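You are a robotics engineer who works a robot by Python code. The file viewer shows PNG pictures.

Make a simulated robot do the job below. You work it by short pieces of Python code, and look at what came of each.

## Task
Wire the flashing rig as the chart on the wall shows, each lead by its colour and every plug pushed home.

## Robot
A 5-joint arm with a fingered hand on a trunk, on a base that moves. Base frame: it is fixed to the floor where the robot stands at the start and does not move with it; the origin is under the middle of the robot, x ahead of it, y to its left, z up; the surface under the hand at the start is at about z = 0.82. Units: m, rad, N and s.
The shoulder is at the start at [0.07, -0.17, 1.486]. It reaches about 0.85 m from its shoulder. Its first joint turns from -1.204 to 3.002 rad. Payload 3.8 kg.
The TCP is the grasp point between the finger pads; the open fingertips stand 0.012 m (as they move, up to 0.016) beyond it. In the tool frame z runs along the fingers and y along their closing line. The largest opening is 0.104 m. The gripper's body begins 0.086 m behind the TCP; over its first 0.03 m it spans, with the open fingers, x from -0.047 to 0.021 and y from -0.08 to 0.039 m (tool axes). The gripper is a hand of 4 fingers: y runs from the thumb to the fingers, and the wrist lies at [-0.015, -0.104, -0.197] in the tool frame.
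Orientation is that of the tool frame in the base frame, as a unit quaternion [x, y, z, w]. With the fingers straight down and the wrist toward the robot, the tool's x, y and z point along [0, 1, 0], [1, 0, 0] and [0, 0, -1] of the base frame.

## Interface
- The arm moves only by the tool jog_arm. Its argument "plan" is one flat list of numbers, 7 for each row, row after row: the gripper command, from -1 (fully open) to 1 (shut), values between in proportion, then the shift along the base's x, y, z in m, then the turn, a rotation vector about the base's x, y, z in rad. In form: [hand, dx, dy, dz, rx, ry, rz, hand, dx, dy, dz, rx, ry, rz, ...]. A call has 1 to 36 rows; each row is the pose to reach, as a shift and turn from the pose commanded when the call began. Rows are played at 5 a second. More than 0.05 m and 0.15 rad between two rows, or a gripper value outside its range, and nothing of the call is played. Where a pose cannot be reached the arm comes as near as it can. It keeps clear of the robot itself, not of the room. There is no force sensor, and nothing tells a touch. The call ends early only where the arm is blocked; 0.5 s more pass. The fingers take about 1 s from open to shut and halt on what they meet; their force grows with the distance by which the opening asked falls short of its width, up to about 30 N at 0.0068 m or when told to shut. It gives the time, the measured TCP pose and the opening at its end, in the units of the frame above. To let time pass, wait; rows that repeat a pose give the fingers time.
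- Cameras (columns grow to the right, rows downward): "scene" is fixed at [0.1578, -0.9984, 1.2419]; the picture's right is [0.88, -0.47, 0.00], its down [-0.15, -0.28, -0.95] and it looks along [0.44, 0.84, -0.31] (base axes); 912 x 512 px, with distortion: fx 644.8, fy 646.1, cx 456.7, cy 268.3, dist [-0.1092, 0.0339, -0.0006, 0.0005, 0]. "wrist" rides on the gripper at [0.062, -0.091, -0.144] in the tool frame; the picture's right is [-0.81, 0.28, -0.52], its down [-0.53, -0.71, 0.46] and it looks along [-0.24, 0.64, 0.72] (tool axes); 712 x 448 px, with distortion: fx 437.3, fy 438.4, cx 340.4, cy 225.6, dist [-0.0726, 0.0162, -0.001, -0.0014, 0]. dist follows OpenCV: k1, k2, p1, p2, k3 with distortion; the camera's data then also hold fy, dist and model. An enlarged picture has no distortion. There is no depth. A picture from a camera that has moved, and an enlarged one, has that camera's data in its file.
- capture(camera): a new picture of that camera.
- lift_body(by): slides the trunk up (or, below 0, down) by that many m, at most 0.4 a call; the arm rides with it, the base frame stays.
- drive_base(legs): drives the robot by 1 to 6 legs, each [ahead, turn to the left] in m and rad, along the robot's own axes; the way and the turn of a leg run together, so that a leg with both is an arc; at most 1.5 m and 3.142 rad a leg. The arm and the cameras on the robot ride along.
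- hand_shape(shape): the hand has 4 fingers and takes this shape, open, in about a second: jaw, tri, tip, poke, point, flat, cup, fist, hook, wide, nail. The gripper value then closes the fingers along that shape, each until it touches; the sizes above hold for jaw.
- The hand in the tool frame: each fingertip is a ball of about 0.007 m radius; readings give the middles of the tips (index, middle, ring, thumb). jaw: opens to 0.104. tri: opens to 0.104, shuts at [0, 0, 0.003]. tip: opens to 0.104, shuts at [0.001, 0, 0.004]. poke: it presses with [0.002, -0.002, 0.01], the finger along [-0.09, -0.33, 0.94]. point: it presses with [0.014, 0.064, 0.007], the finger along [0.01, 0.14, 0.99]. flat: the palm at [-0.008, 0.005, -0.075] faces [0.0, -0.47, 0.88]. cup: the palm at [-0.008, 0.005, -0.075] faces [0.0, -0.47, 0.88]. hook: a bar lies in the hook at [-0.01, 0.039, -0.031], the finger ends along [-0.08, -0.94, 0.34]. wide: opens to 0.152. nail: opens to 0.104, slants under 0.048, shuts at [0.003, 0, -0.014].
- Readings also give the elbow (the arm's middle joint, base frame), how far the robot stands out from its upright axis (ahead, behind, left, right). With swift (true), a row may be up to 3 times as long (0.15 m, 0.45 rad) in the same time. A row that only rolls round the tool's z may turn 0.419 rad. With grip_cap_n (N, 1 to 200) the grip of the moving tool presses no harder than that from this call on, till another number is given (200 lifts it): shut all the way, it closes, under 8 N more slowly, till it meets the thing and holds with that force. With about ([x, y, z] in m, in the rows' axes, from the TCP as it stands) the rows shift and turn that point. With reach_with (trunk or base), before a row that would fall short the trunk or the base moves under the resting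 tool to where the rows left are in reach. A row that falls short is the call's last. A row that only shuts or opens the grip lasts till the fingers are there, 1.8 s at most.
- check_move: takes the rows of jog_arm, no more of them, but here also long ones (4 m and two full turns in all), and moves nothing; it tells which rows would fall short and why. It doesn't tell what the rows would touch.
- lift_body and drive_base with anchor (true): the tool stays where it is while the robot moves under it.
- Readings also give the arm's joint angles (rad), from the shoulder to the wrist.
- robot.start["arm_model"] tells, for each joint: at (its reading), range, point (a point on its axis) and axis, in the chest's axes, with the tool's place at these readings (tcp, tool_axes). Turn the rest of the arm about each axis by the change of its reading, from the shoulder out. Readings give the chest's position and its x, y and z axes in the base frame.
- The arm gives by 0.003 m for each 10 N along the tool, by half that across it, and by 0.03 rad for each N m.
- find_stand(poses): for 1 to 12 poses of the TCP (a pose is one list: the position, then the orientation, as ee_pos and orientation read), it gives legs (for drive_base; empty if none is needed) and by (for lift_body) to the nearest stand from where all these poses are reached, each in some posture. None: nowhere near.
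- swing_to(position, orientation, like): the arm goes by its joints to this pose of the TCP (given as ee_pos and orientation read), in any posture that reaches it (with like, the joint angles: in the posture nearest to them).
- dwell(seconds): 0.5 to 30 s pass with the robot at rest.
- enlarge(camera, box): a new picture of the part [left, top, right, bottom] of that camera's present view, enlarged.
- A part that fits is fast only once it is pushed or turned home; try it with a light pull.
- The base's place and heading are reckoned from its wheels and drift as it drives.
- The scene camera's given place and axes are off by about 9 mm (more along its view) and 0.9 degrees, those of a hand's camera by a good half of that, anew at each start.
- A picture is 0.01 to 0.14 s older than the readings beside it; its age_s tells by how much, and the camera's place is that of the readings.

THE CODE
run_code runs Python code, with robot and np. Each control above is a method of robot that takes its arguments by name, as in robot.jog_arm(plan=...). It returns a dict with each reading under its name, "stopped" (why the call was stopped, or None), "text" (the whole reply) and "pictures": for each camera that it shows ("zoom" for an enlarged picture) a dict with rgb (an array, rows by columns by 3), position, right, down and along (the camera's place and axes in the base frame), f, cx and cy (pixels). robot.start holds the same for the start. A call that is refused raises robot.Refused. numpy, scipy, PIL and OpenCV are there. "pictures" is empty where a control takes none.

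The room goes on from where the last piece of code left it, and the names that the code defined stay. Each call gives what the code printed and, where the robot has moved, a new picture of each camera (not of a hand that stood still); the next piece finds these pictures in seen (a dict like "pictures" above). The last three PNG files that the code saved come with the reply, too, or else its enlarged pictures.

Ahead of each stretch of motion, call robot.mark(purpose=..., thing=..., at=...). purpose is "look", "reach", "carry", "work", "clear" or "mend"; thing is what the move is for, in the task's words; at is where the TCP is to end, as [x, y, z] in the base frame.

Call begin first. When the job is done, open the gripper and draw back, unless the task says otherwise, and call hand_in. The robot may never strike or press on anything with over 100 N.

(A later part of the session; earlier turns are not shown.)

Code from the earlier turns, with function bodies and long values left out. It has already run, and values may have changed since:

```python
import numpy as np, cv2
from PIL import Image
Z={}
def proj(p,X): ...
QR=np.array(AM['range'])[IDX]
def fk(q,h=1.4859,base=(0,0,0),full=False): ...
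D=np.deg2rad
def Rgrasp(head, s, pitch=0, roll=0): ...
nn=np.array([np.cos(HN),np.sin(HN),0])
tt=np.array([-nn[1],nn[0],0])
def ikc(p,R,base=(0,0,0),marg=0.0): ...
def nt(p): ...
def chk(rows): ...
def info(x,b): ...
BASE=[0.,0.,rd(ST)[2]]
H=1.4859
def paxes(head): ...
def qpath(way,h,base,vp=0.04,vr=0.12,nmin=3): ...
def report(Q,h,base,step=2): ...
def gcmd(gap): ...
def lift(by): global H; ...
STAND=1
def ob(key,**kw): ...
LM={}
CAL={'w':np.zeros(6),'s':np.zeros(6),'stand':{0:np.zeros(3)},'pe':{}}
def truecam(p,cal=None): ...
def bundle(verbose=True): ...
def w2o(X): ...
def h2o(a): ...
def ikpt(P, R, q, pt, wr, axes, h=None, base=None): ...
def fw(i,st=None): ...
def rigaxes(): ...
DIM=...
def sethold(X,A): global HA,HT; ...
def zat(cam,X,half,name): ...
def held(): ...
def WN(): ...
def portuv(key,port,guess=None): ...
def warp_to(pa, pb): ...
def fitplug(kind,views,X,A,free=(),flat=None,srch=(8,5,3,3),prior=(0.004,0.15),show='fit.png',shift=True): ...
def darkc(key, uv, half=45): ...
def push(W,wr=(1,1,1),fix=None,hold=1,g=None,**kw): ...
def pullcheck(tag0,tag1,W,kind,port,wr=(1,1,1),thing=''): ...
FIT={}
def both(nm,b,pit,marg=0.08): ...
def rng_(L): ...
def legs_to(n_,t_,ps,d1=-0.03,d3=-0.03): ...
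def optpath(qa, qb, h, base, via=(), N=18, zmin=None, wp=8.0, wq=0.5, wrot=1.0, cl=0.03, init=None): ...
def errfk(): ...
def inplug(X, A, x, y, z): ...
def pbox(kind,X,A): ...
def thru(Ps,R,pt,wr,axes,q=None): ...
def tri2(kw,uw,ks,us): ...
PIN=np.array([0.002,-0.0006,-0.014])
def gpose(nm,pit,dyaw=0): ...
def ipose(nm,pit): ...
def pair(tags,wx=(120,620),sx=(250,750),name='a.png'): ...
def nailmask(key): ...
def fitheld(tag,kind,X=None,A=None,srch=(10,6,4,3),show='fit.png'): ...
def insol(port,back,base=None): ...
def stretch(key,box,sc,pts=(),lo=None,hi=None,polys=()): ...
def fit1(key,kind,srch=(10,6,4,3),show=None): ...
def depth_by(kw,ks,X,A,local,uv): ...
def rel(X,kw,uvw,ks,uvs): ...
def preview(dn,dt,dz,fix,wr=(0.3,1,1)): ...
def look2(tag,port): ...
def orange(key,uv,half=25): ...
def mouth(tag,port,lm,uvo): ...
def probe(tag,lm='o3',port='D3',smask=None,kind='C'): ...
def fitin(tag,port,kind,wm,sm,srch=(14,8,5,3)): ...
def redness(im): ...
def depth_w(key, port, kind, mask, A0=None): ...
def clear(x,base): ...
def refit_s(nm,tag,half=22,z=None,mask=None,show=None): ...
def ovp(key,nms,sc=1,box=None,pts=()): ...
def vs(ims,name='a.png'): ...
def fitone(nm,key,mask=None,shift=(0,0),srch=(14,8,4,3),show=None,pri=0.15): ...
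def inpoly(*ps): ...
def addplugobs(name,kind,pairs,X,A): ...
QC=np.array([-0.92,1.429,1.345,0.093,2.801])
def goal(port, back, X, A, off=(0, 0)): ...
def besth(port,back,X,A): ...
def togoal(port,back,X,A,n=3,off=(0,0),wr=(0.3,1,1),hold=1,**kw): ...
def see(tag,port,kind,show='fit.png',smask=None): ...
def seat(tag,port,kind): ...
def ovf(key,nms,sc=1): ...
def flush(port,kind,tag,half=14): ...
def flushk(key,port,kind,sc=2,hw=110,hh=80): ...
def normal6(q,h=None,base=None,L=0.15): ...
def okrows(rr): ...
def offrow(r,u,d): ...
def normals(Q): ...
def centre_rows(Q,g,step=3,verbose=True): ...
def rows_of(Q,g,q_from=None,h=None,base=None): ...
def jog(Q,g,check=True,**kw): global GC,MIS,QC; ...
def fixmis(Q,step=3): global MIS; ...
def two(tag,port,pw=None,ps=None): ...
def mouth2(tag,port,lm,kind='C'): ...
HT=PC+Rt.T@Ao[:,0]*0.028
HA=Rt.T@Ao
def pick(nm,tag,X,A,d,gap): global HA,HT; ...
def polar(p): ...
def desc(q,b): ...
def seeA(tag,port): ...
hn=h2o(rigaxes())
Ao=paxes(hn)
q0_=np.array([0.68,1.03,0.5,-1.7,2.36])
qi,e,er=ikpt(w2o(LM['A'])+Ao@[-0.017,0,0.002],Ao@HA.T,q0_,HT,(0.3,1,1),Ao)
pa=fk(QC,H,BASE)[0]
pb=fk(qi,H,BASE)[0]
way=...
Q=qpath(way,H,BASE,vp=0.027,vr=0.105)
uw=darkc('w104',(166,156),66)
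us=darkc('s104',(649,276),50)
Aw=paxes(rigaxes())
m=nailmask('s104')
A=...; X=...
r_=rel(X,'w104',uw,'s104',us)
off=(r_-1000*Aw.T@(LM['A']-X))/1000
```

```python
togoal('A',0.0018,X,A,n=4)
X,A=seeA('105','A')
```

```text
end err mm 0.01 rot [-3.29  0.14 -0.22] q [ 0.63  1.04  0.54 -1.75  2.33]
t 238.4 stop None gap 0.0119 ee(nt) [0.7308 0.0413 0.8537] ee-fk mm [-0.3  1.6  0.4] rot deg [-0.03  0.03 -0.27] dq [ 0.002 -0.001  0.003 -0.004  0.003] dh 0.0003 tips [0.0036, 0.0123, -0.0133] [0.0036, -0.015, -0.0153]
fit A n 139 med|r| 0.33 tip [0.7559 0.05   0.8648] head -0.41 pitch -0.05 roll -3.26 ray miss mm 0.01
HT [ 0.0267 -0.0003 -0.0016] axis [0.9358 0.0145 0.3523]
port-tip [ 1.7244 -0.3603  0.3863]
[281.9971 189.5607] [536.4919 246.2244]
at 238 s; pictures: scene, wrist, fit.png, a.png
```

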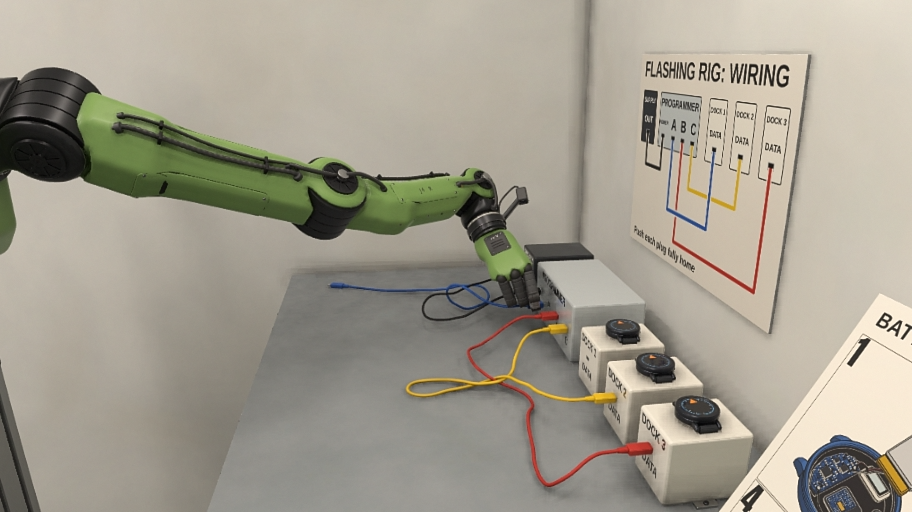

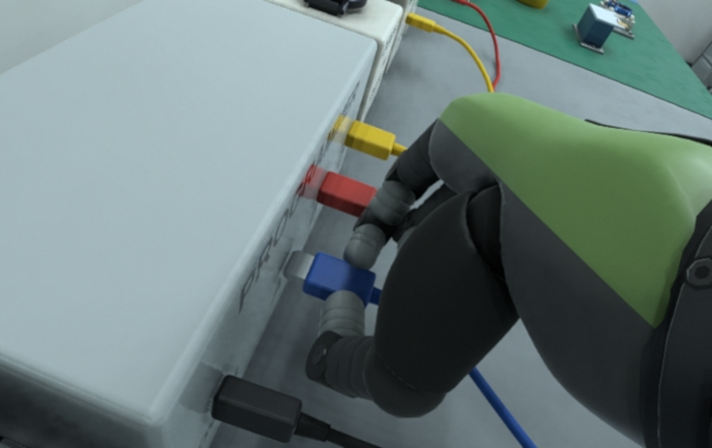

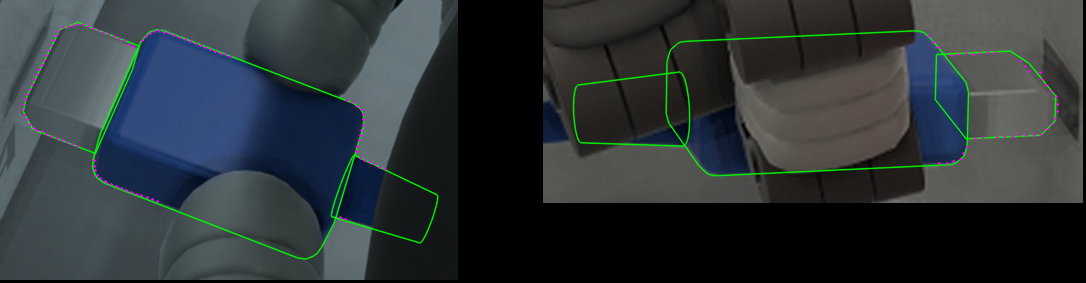

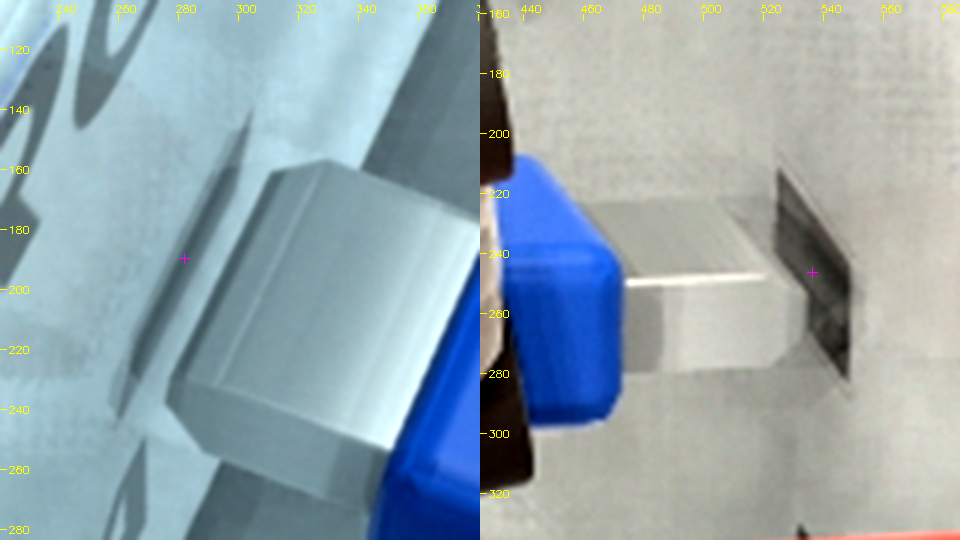

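```python
robot.mark(purpose='work',thing='push the blue wide plug into socket A',at=[float(v) for v in fk(QC,H,BASE)[0]+0.0105*nn])
push([(1.3,0,0.2),(3,0,0.2),(4.7,0.1,0.2)],wr=(0.3,1,1),hold=0)
def entry(tag,port):
    Z['W'+tag]=WN();zat('scene',LM[port]-0.004*nn,12,'s'+tag+'b');zat('wrist',LM[port]-0.006*nn,34,'w'+tag+'b')
    u,v=portuv('s'+tag+'b',port).astype(int);u2,v2=portuv('w'+tag+'b',port).astype(int)
    Image.fromarray(np.hstack([stretch('s'+tag+'b',np.array([u-100,v-100,u+60,v+100]),3),stretch('w'+tag+'b',np.array([u2-90,v2-150,u2+150,v2+150]),2)])).save('a.png')
entry('106','A')
```

```text
end rot err [ 1.17 -0.05  0.08] pos 0.00
t 239.5 stop None gap 0.0119 ee(nt) [0.7344 0.0414 0.8553] ee-fk mm [-1.4  1.4  1.8] rot deg [-0.34 -0.09 -0.31] dq [-0.006 -0.002  0.012 -0.011  0.006] dh 0.0003 tips [0.0036, 0.0123, -0.0133] [0.0036, -0.015, -0.0153]
at 239 s; pictures: scene, wrist, a.png
```

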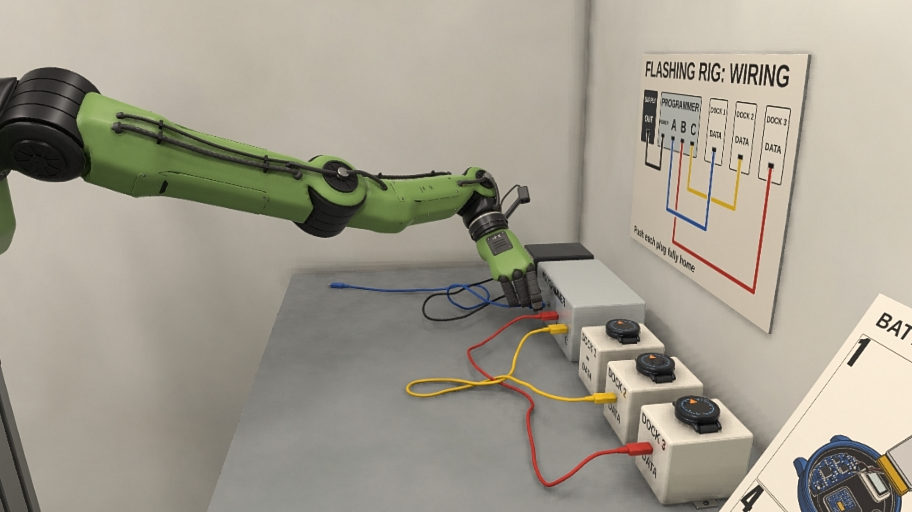

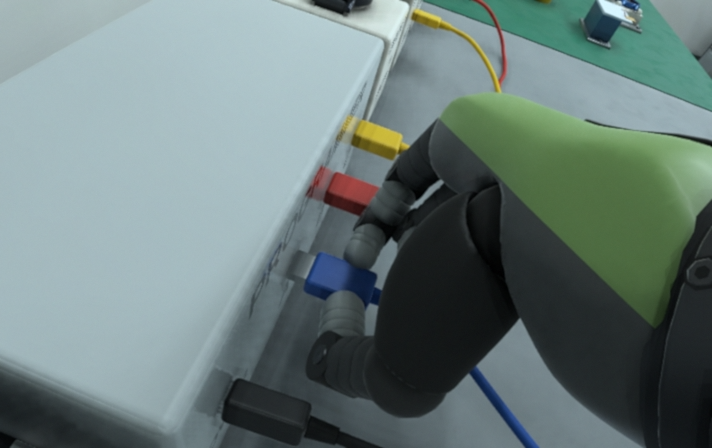

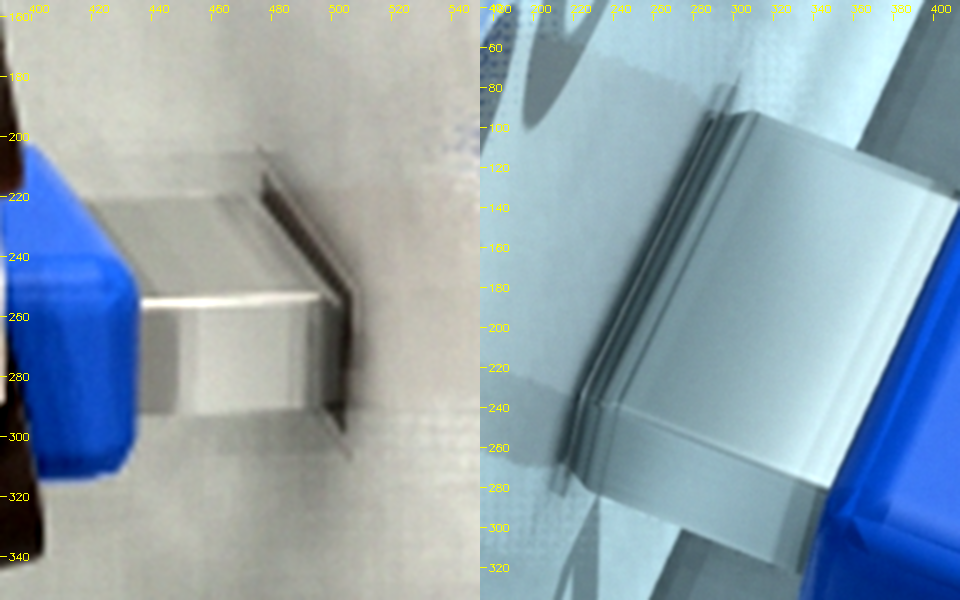

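```python
push([(1,0.1,-0.1),(3.5,0.5,-0.5),(6,1.0,-0.9),(8.3,1.4,-1.2),(10.3,1.7,-1.4)],wr=(0.3,1,1),hold=0,grip_cap_n=200)
seat('107','A','A')
print('tips rel port',[np.round(1000*Aw.T@(fw(i)-LM['A']),1) for i in (0,3)])
```

```text
end rot err [ 3.16 -0.2   0.24] pos 0.01
t 240.9 stop None gap 0.0109 ee(nt) [0.7417 0.0434 0.8534] ee-fk mm [-4.5  1.3  1.5] rot deg [-0.35  0.17 -0.31] dq [-0.006 -0.004  0.012 -0.018  0.006] dh 0.0008 tips [0.0027, 0.0124, -0.0141] [0.0035, -0.0145, -0.0152]
rigid-model depth mm 9.245959488648351
tips rel port [array([-17.5, -10.6,   2. ]), array([-17.4,  16.3,   2.8])]
at 241 s; pictures: scene, wrist, b.png
```

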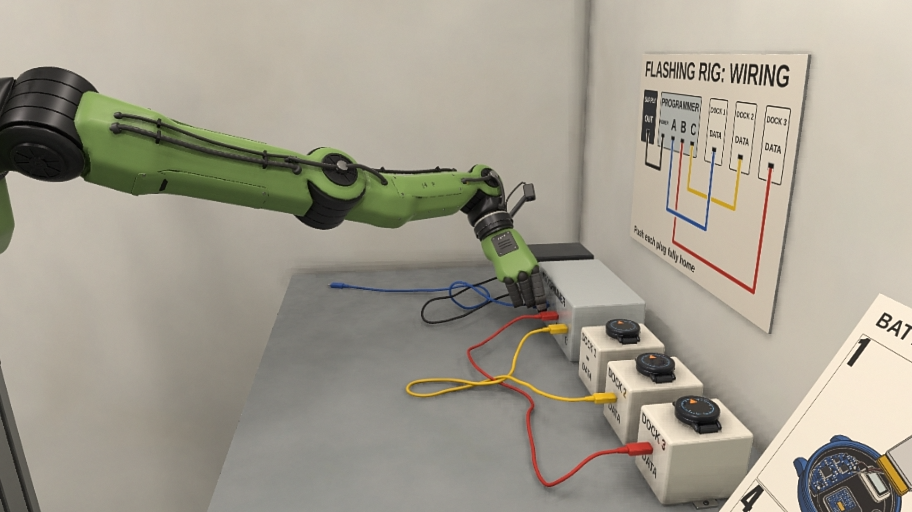

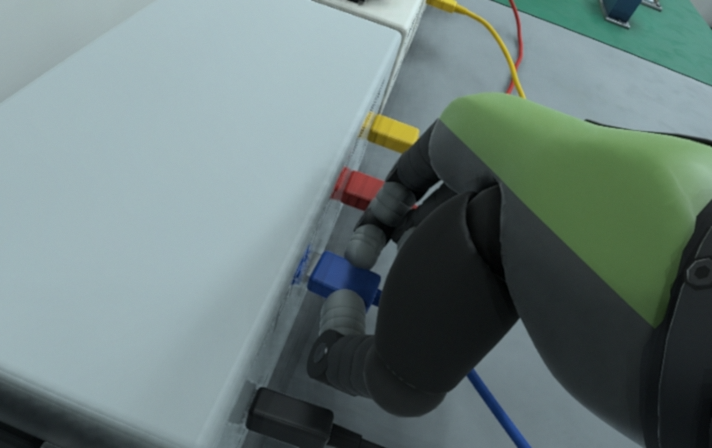

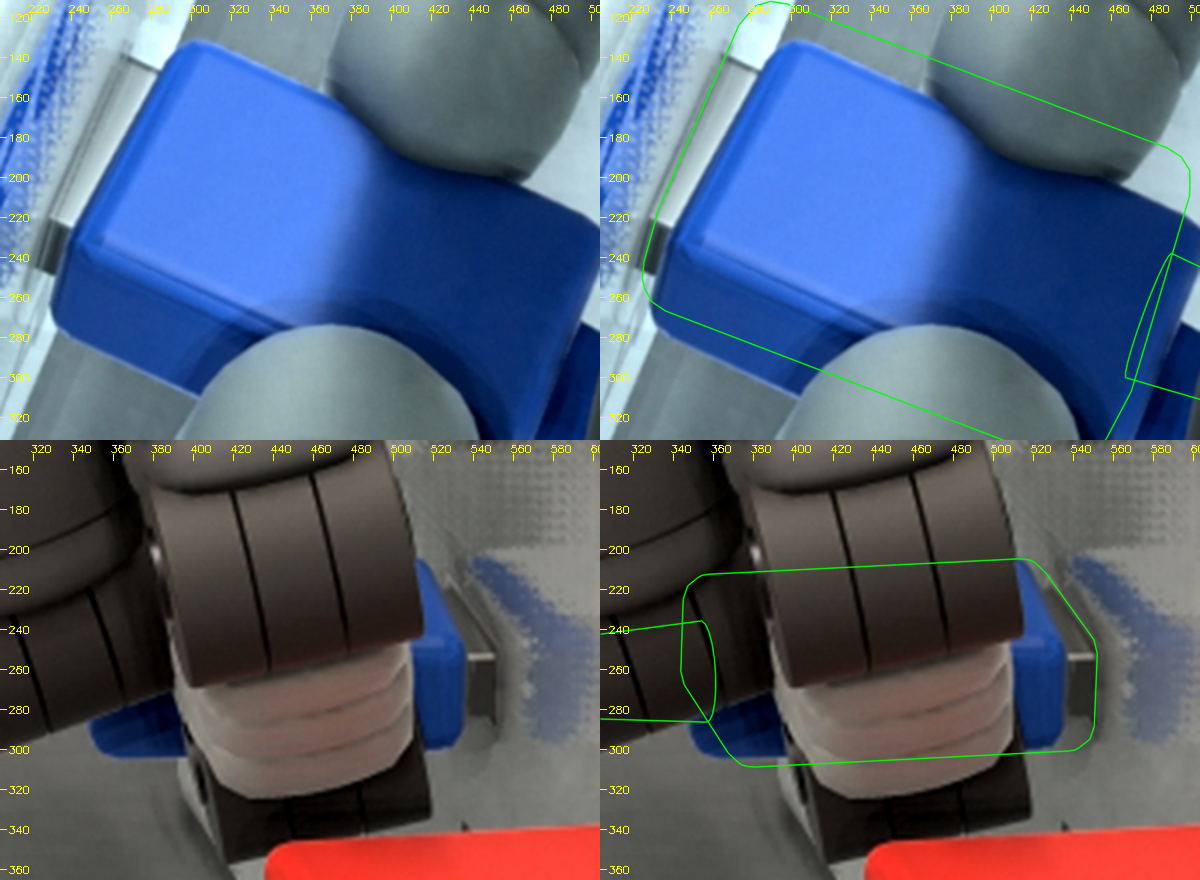

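```python
push([(1,-1.2,0),(2.5,-2.2,-0.1),(4,-2.5,-0.2)],wr=(0.3,1,1),hold=0)
seat('108','A','A')
print('tips rel port',[np.round(1000*Aw.T@(fw(i)-LM['A']),1) for i in (0,3)])
```

```text
end rot err [ 0.71 -0.05  0.05] pos 0.00
t 241.8 stop None gap 0.0109 ee(nt) [0.7452 0.0425 0.8521] ee-fk mm [-5.   2.8  0.4] rot deg [-0.33  0.02 -0.23] dq [-0.009 -0.007  0.015 -0.018  0.008] dh 0.0011 tips [0.0033, 0.013, -0.0134] [0.0008, -0.0141, -0.0154]
rigid-model depth mm 12.324563520321302
tips rel port [array([-13.5, -13. ,   1.2]), array([-17. ,  14.1,   2. ])]
at 242 s; pictures: scene, wrist, b.png
```

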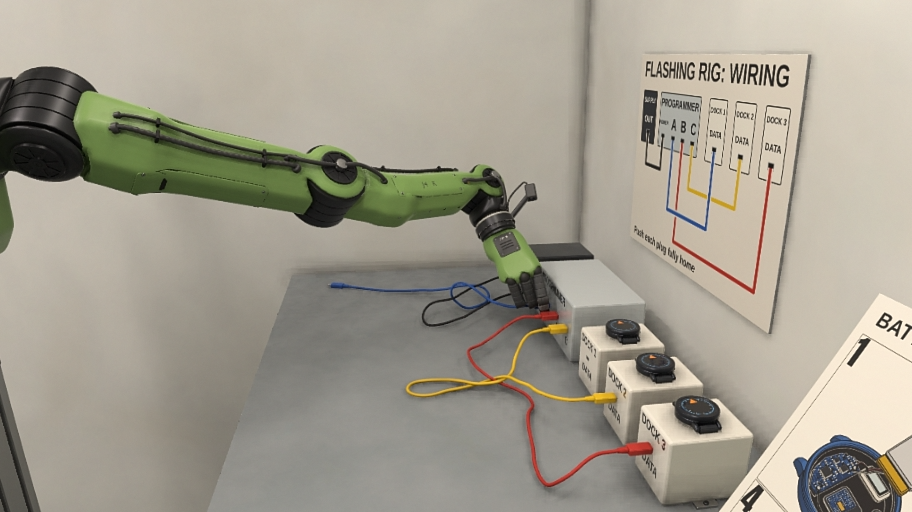

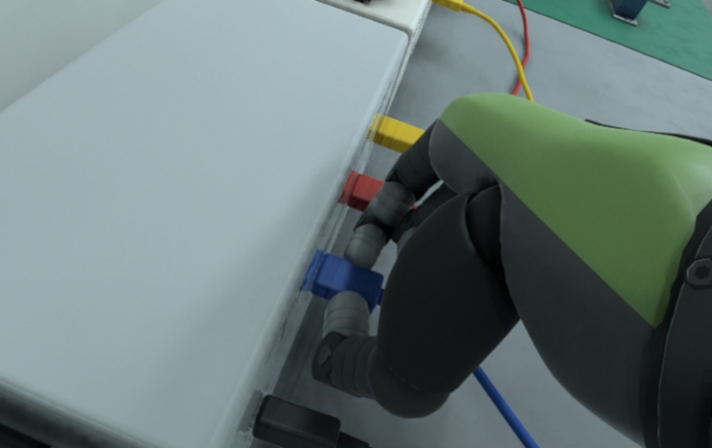

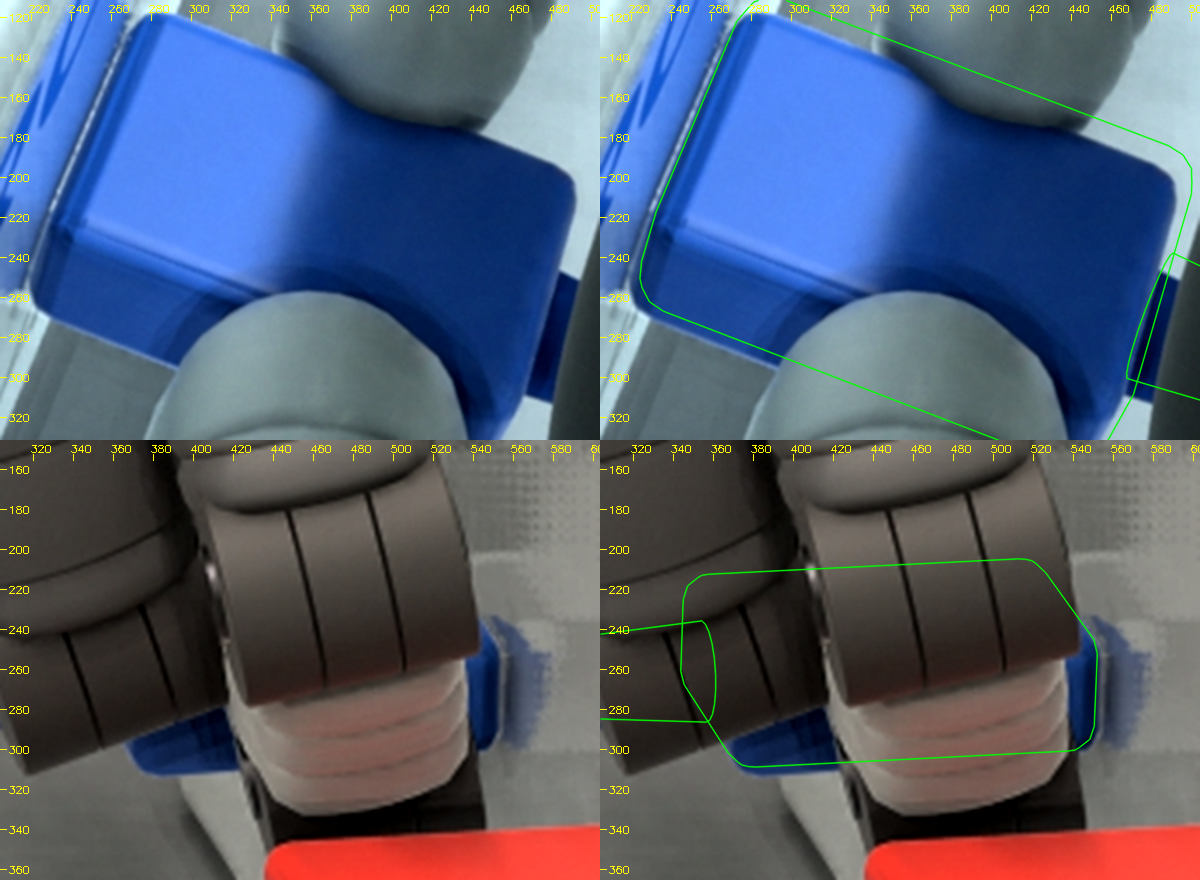

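```python
go=gcmd(0.0225)
p,_=fk(QC,H,BASE)
robot.mark(purpose='clear',thing='blue lead, wide plug',at=[float(v) for v in p-0.024*nn+np.array([0,0,0.03])])
push([(-4,0,0),(-5,0,0),(-12,0.5,7),(-18,2,18),(-24,3,30)],wr=(0.15,1,0.6),hold=0,g=[1,go,go,go,go])
vs([flush('A','A','109'),flush('B','A','109b')],'a.png')
```

```text
end rot err [-7.03  0.06 -0.31] pos 0.01
t 243.5 stop None gap 0.0224 ee(nt) [0.724  0.0422 0.8823] ee-fk mm [-2.2  0.5  0.4] rot deg [ 0.04  0.12 -0.12] dq [-0.    -0.003  0.007 -0.008  0.004] dh 0.0008 tips [0.0027, 0.019, -0.0135] [0.0019, -0.02, -0.0149]
at 243 s; pictures: scene, wrist, a.png
```

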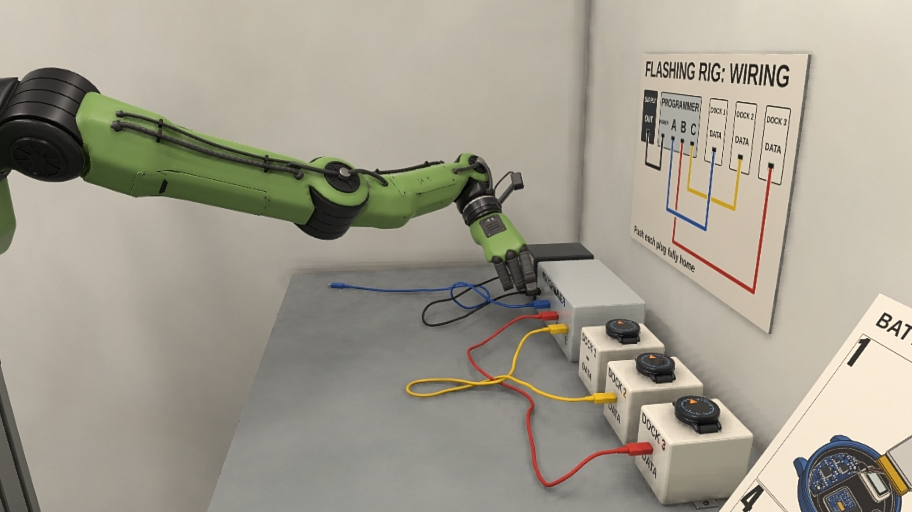

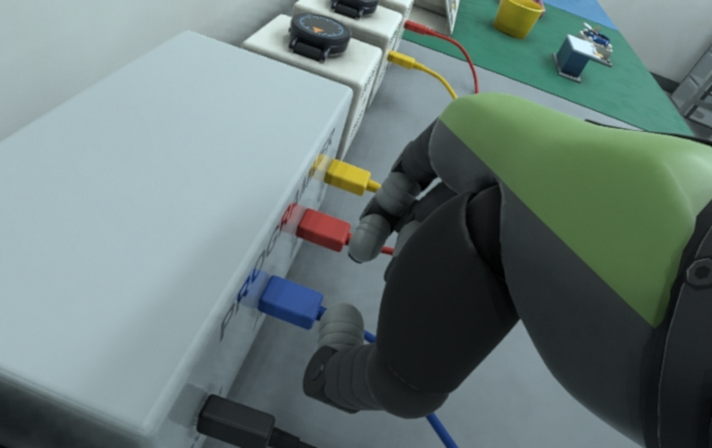

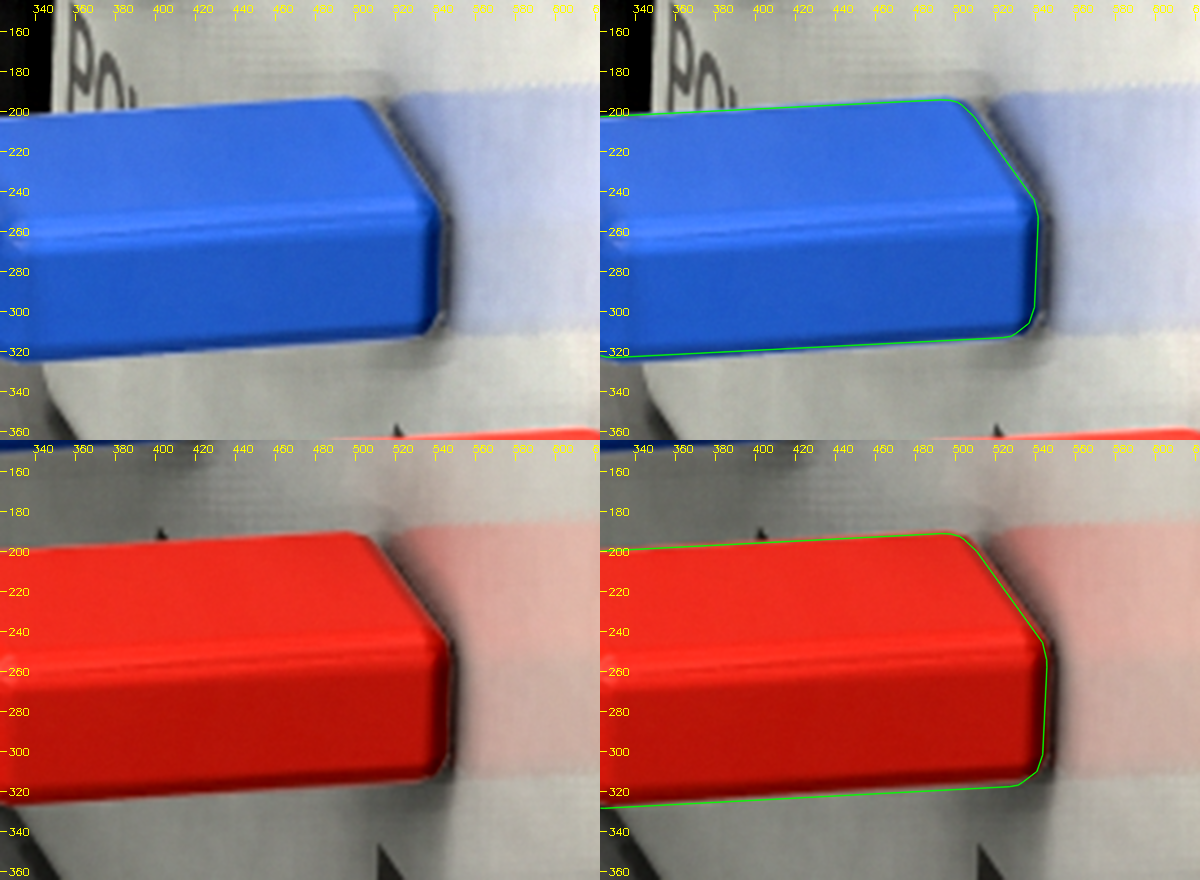

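```python
ims=[]
for port in ('A','B','C'):
    tag='110'+port
    zat('scene',LM[port]-0.008*nn,14,tag);c=truecam(Z[tag]);u,v=proj(c,LM[port])[0].astype(int)
    ims.append(stretch(tag,np.array([u-50,v-80,u+50,v+70]),4))
Image.fromarray(np.hstack(ims)).save('a.png')
ims=[]
for port in ('A','B','C'):
    tag='110w'+port
    zat('wrist',LM[port]-0.004*nn,40,tag);c=truecam(Z[tag]);u,v=proj(c,LM[port])[0].astype(int)
    im=Z[tag]['rgb'];print(im.shape,u,v)
    ims.append(im[:, 150:550])
Image.fromarray(np.hstack(ims)).save('b.png')
```

```text
(449, 712, 3) 311 204
(449, 712, 3) 316 209
(449, 712, 3) 321 212
at 243 s; pictures: a.png, b.png
```

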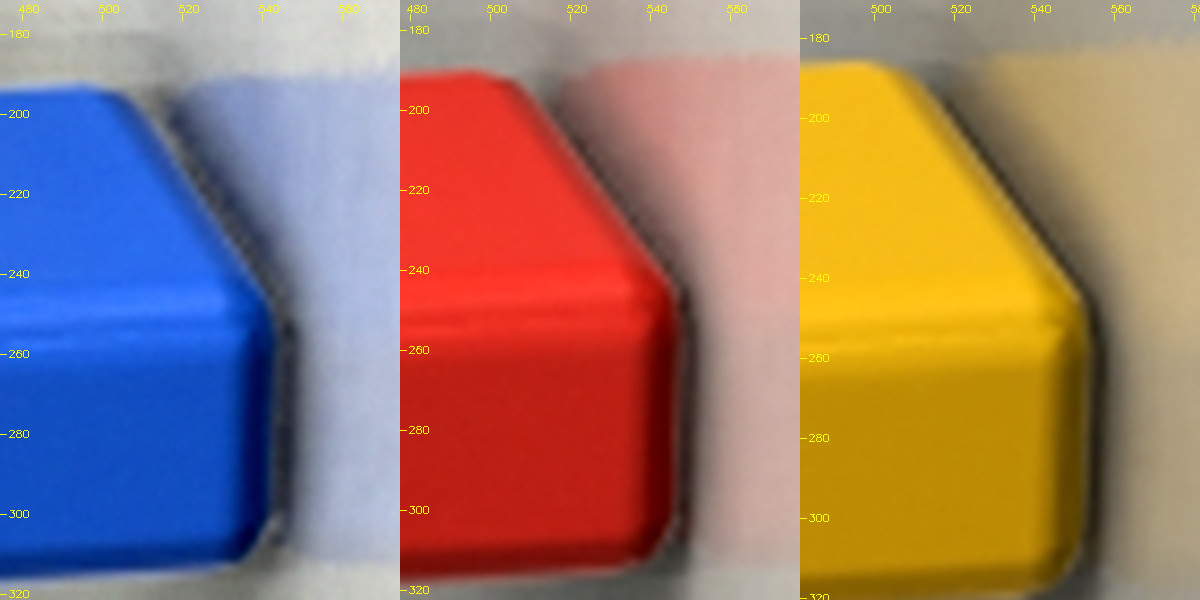

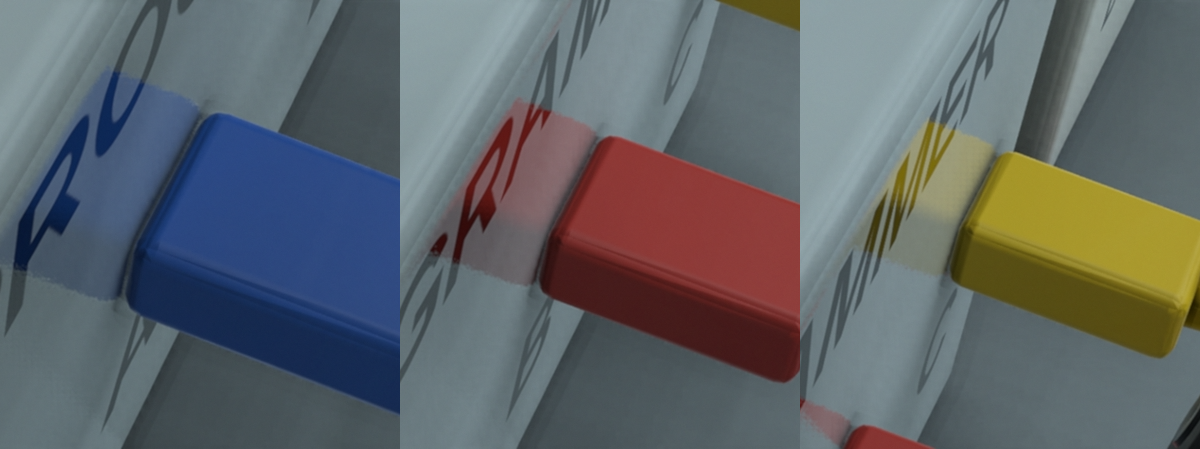

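```python
print(FIT['bC'],nt(FIT['bC'][0]))
r=robot.enlarge(camera='scene',box=[310,240,610,410]);Image.fromarray(r['pictures']['zoom']['rgb']).save('a.png')
zat('scene',FIT['bC'][0]-0.02*FIT['bC'][1][:,0],26,'s111')
vs([ovp('s111',['bC'])],'b.png')
```

```text
(array([0.4685, 0.1445, 0.8238]), array([[-0.7832, -0.6217, -0.0007],
       [ 0.6217, -0.7832, -0.    ],
       [-0.0005, -0.0005,  1.    ]])) [0.3851 0.3034 0.8238]
at 243 s; pictures: a.png, b.png
```

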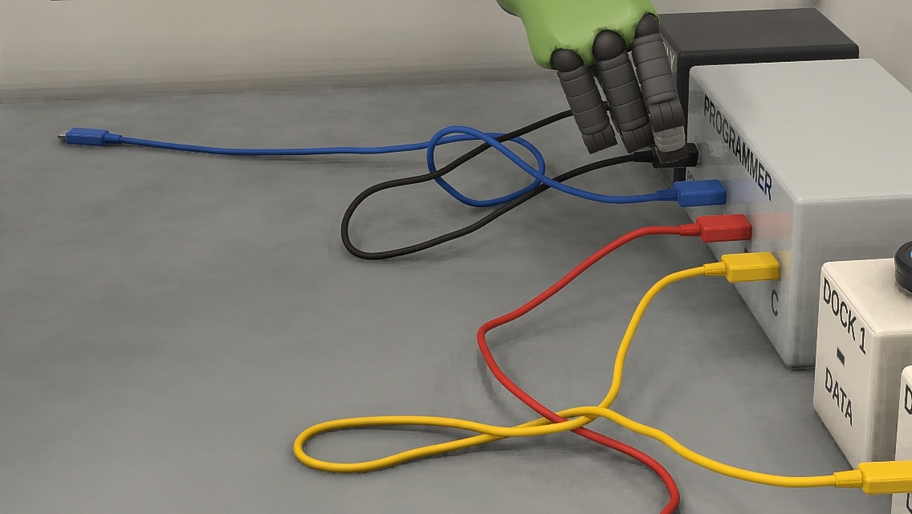

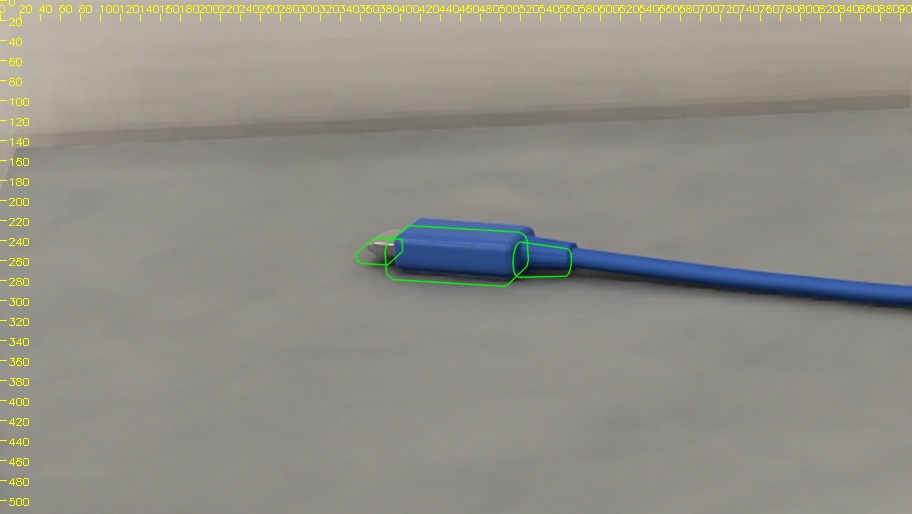

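```python
X,A,uv=fitone('bC','s111',shift=(6,-6),show='fit.png');FIT['bC']=(X,A)
r=robot.enlarge(camera='scene',box=[415,262,545,335]);Image.fromarray(r['pictures']['zoom']['rgb']).save('a.png')
```

```text
fit C n 88 med|r| 0.67 tip [0.3868 0.308  0.8238] head 160.35 pitch -0.01 roll -0.01 ray miss mm 0.00
at 243 s; pictures: fit.png, a.png
```

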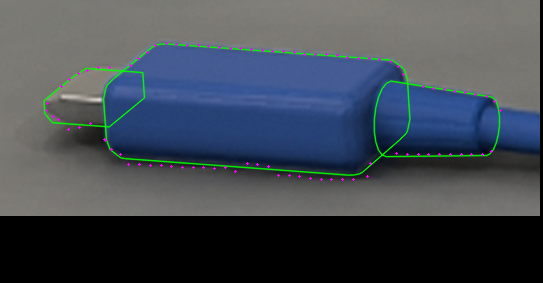

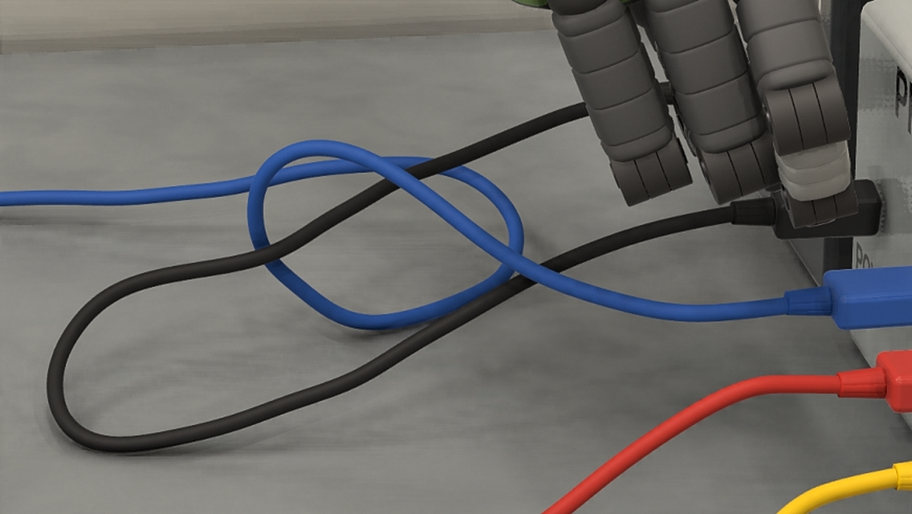

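```python
X,A=FIT['bC'];hw=np.arctan2(A[1,0],A[0,0]);hd=h2o(hw)
print('head rel',np.rad2deg(hw-rigaxes()),'PIN',PIN,'H',H)
for pit in (16,19,22,25,28):
    Rg=Rgrasp(hd,1,D(pit));Pg=inplug(X,A,-25,0,8.2)
    for dpsi in (0,):
        b=[BASE[0],BASE[1],BASE[2]+D(dpsi)]
        print(pit,dpsi,[np.round(s,3) for s in ikc(Pg-Rg@PIN,Rg,b)])
for psi in (40,42,44,46,48):
    b=[BASE[0],BASE[1],D(psi)]
    g,i=both('bC',b,D(22)) if False else (None,None)
    hn=h2o(rigaxes());Ri=Rgrasp(hn,1,D(22));Pi=w2o(LM['D1'])-paxes(hn)[:,0]*0.025+np.array([0,0,0.0042])
    print('ins',psi,[np.round(s,3) for s in ikc(Pi-Ri@PIN,Ri,b)])
print(QR)
```

```text
head rel 160.3536844164748 PIN [ 0.002  -0.0006 -0.014 ] H 1.1802946091345932
16 0 [array([-0.867,  1.997,  1.679, -0.087,  2.42 ,  1.149])]
19 0 [array([-0.835,  1.96 ,  1.665, -0.034,  2.416,  1.141])]
22 0 [array([-0.804,  1.925,  1.651,  0.02 ,  2.415,  1.135])]
25 0 [array([-0.775,  1.892,  1.635,  0.073,  2.416,  1.128])]
28 0 [array([-0.747,  1.861,  1.619,  0.125,  2.421,  1.121])]
ins 40 [array([ 0.469,  0.847,  1.097, -1.841,  2.263,  1.204])]
ins 42 [array([ 0.423,  0.812,  0.929, -1.665,  2.337,  1.269])]
ins 44 [array([ 0.413,  0.799,  0.787, -1.539,  2.377,  1.307])]
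ins 46 [array([ 0.418,  0.795,  0.653, -1.432,  2.403,  1.333])]
ins 48 [array([ 0.433,  0.798,  0.523, -1.335,  2.419,  1.352])]
[[-1.1519  2.9671]
 [-0.4014  2.5656]
 [ 0.0349  2.5133]
 [-2.0071  2.0071]
 [-2.92    2.92  ]]
at 243 s; pictures: none, as the robot has not moved
```

```python
Rg=Rgrasp(hd,1,D(22));Pg=inplug(X,A,-25,0,8.2)
sg=ikc(Pg-Rg@PIN,Rg,BASE)[0];qb=sg[:5];hg=sg[5]
p0,_=fk(QC,H,BASE);pb,_=fk(qb,H,BASE);print(nt(p0),nt(pb))
def zm(p):
    d0=np.linalg.norm((p-p0)[:2]);d1=np.linalg.norm((p-pb)[:2])
    return min(0.91,p0[2]+0.5*d0,pb[2]+0.5*d1)
way=optpath(QC,qb,H,BASE,zmin=zm,xpen=lambda p,R:[60*max(0,p@nn-0.726)])
Q=qpath(way,H,BASE,0.04,0.135);print(len(Q));report(Q,H,BASE,2)
fixmis(Q,4);print(chk(rows_of(Q,gcmd(0.0236))))
```

```text
[0.7262 0.0416 0.8819] [0.4095 0.2971 0.8602]
25
0 [ 0.57  1.06  0.7  -1.88  2.3 ] [0.725 0.047 0.885] cl 0.055 xhead 6 z [ 0.37 -0.11 -0.92]
2 [ 0.42  1.07  0.96 -1.92  2.25] [0.717 0.075 0.9  ] cl 0.072 xhead 18 z [ 0.44 -0.09 -0.89]
4 [ 0.26  1.08  1.23 -1.92  2.22] [0.698 0.109 0.911] cl 0.095 xhead 34 z [ 0.52 -0.02 -0.85]
6 [ 0.11  1.1   1.47 -1.87  2.2 ] [0.67  0.143 0.915] cl 0.120 xhead 50 z [ 0.56  0.09 -0.82]
8 [-0.03  1.14  1.66 -1.78  2.2 ] [0.638 0.174 0.917] cl 0.125 xhead 66 z [ 0.56  0.22 -0.8 ]
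10 [-0.16  1.19  1.81 -1.65  2.21] [0.603 0.204 0.917] cl 0.122 xhead 82 z [ 0.51  0.35 -0.78]
12 [-0.28  1.27  1.91 -1.48  2.23] [0.567 0.232 0.916] cl 0.121 xhead 97 z [ 0.42  0.46 -0.78]
14 [-0.39  1.37  1.96 -1.28  2.26] [0.531 0.259 0.913] cl 0.119 xhead 112 z [ 0.29  0.53 -0.79]
16 [-0.49  1.49  1.96 -1.03  2.29] [0.496 0.283 0.903] cl 0.114 xhead 125 z [ 0.14  0.55 -0.82]
18 [-0.58  1.6   1.91 -0.75  2.32] [0.465 0.298 0.889] cl 0.104 xhead 137 z [-0.03  0.51 -0.86]
20 [-0.67  1.72  1.82 -0.44  2.36] [0.439 0.305 0.875] cl 0.093 xhead 148 z [-0.19  0.4  -0.9 ]
22 [-0.75  1.85  1.71 -0.13  2.39] [0.418 0.302 0.865] cl 0.083 xhead 156 z [-0.31  0.23 -0.92]
24 [-0.8   1.93  1.65  0.02  2.41] [0.409 0.297 0.86 ] cl 0.078 xhead 160 z [-0.35  0.13 -0.93]
centres {0: 0.0, 4: 0.0, 8: 1.25, 12: 0.25, 16: -1.0, 20: 0.75, 24: 0.75} widths [4.5, 4.5, 4.0, 4.5, 6.0, 5.0, 5.5]
MIS [-1.3657  0.4668  1.353 ] [-0.069   0.1869 -0.2054] resid [-0.1  -0.33  0.87  0.01 -0.3   0.48 -0.13]
every row is in reach
at 243 s; pictures: scene, wrist
```

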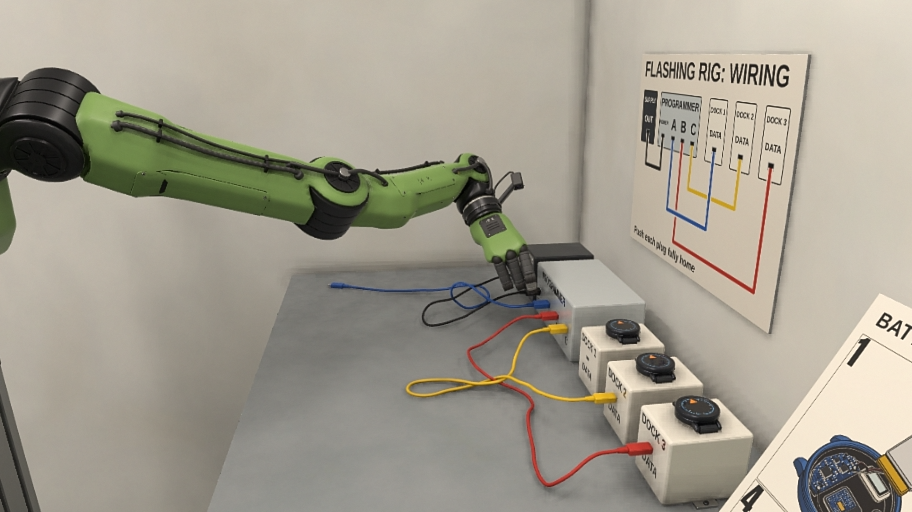

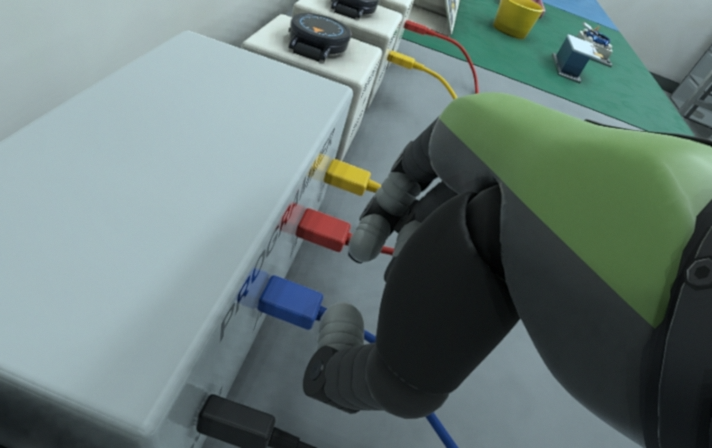

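```python
robot.mark(purpose='reach',thing='blue lead, narrow plug',at=[float(v) for v in Pg-Rg@PIN])
jog(Q,gcmd(0.0236))
lift(-0.022)
Z['W112']=WN();zat('wrist',X-0.018*A[:,0],64,'w112')
vs([ovp('w112',['bC'])],'a.png')
```

```text
t 249.1 stop None gap 0.0228 ee(nt) [0.4105 0.2974 0.8607] ee-fk mm [1.  0.4 0.5] rot deg [-0.07  0.27  0.05] dq [ 0.001 -0.    -0.005  0.01   0.001] dh -0.0004 tips [0.0027, 0.019, -0.0135] [0.0019, -0.02, -0.0149]
t 250.1 stop None gap 0.0228 ee(nt) [0.4112 0.2972 0.8398] ee-fk mm [1.7 0.2 1.6] rot deg [-0.07  0.14  0.09] dq [ 0.001 -0.002 -0.003  0.006 -0.001] dh 0.0010 tips [0.0027, 0.019, -0.0135] [0.0019, -0.02, -0.0149]
at 250 s; pictures: scene, wrist, a.png
```

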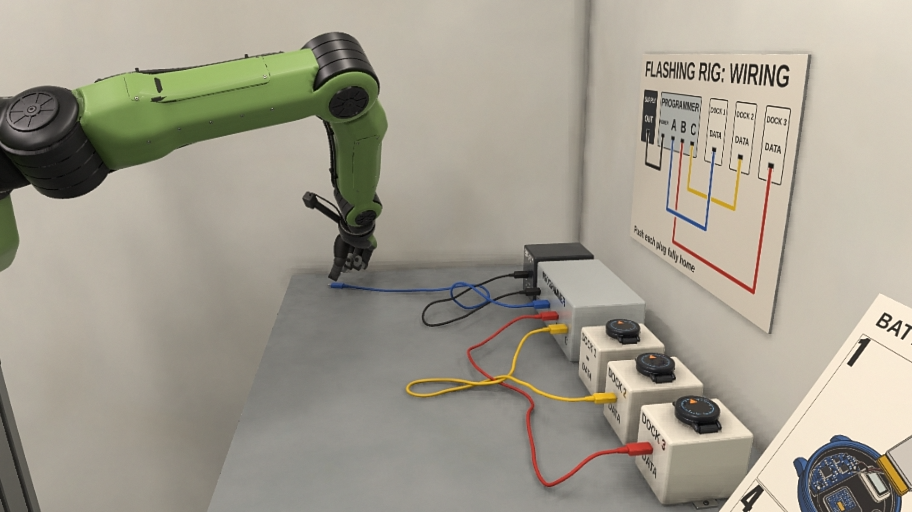

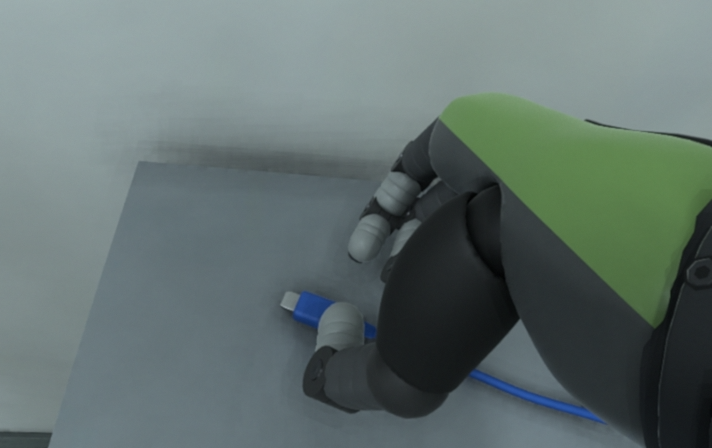

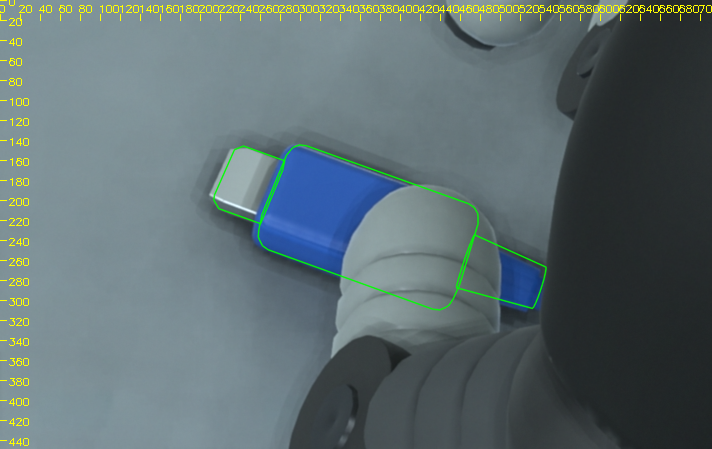

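```python
X2,A2,uv=fitone('bC','w112',mask=nailmask('w112'),shift=(-3,-1),show='fit.png',pri=0.05)
print('tips in plug frame',[np.round(1000*A2.T@(fw(i)-X2),1) for i in (0,1,2,3)])
print(nt(X),nt(X2),hg-H)
print(DIM['C'])
```

```text
fit C n 77 med|r| 0.21 tip [0.3862 0.3081 0.8238] head 159.73 pitch 0.00 roll -0.00 ray miss mm 0.00
tips in plug frame [array([-25.8, -20.8,  29. ]), array([-49.6,   1.5,  55.3]), array([-68.3,   5.4,  58. ]), array([-27.5,  18.2,  30. ])]
[0.3868 0.308  0.8238] [0.3862 0.3081 0.8238] -0.023784046896227817
{'Lt': 6.6, 'Lb': 26, 'W': 13, 'T': 8, 'r': 2, 'tw': 8.2, 'th': 2.5, 'ch': 0.6, 'Lr': 9.8, 'r1': 3.5, 'r2': 2.72}
at 250 s; pictures: fit.png
```

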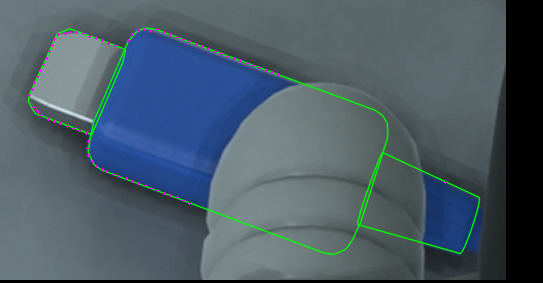

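```python
FIT['bC']=(X2,A2);X,A=X2,A2;hd=h2o(np.arctan2(A[1,0],A[0,0]))
lift(-0.0240)
Z['W113']=WN();zat('wrist',X-0.018*A[:,0],64,'w113')
X2,A2,uv=fitone('bC','w113',mask=nailmask('w113'),show='fit.png',pri=0.05)
print('tips in plug frame',[np.round(1000*A2.T@(fw(i)-X2),1) for i in (0,3)])
```

```text
t 251.0 stop None gap 0.0228 ee(nt) [0.4091 0.2981 0.8157] ee-fk mm [-0.4  1.   1.5] rot deg [0.04 0.14 0.06] dq [ 0.003 -0.    -0.007  0.011  0.001] dh 0.0006 tips [0.0027, 0.019, -0.0135] [0.0019, -0.02, -0.0149]
fit C n 132 med|r| 0.26 tip [0.3852 0.3084 0.8238] head 159.46 pitch -0.01 roll -0.00 ray miss mm 0.00
tips in plug frame [array([-25.5, -21.5,   5.4]), array([-27.4,  17.4,   6.4])]
at 251 s; pictures: scene, wrist, fit.png
```

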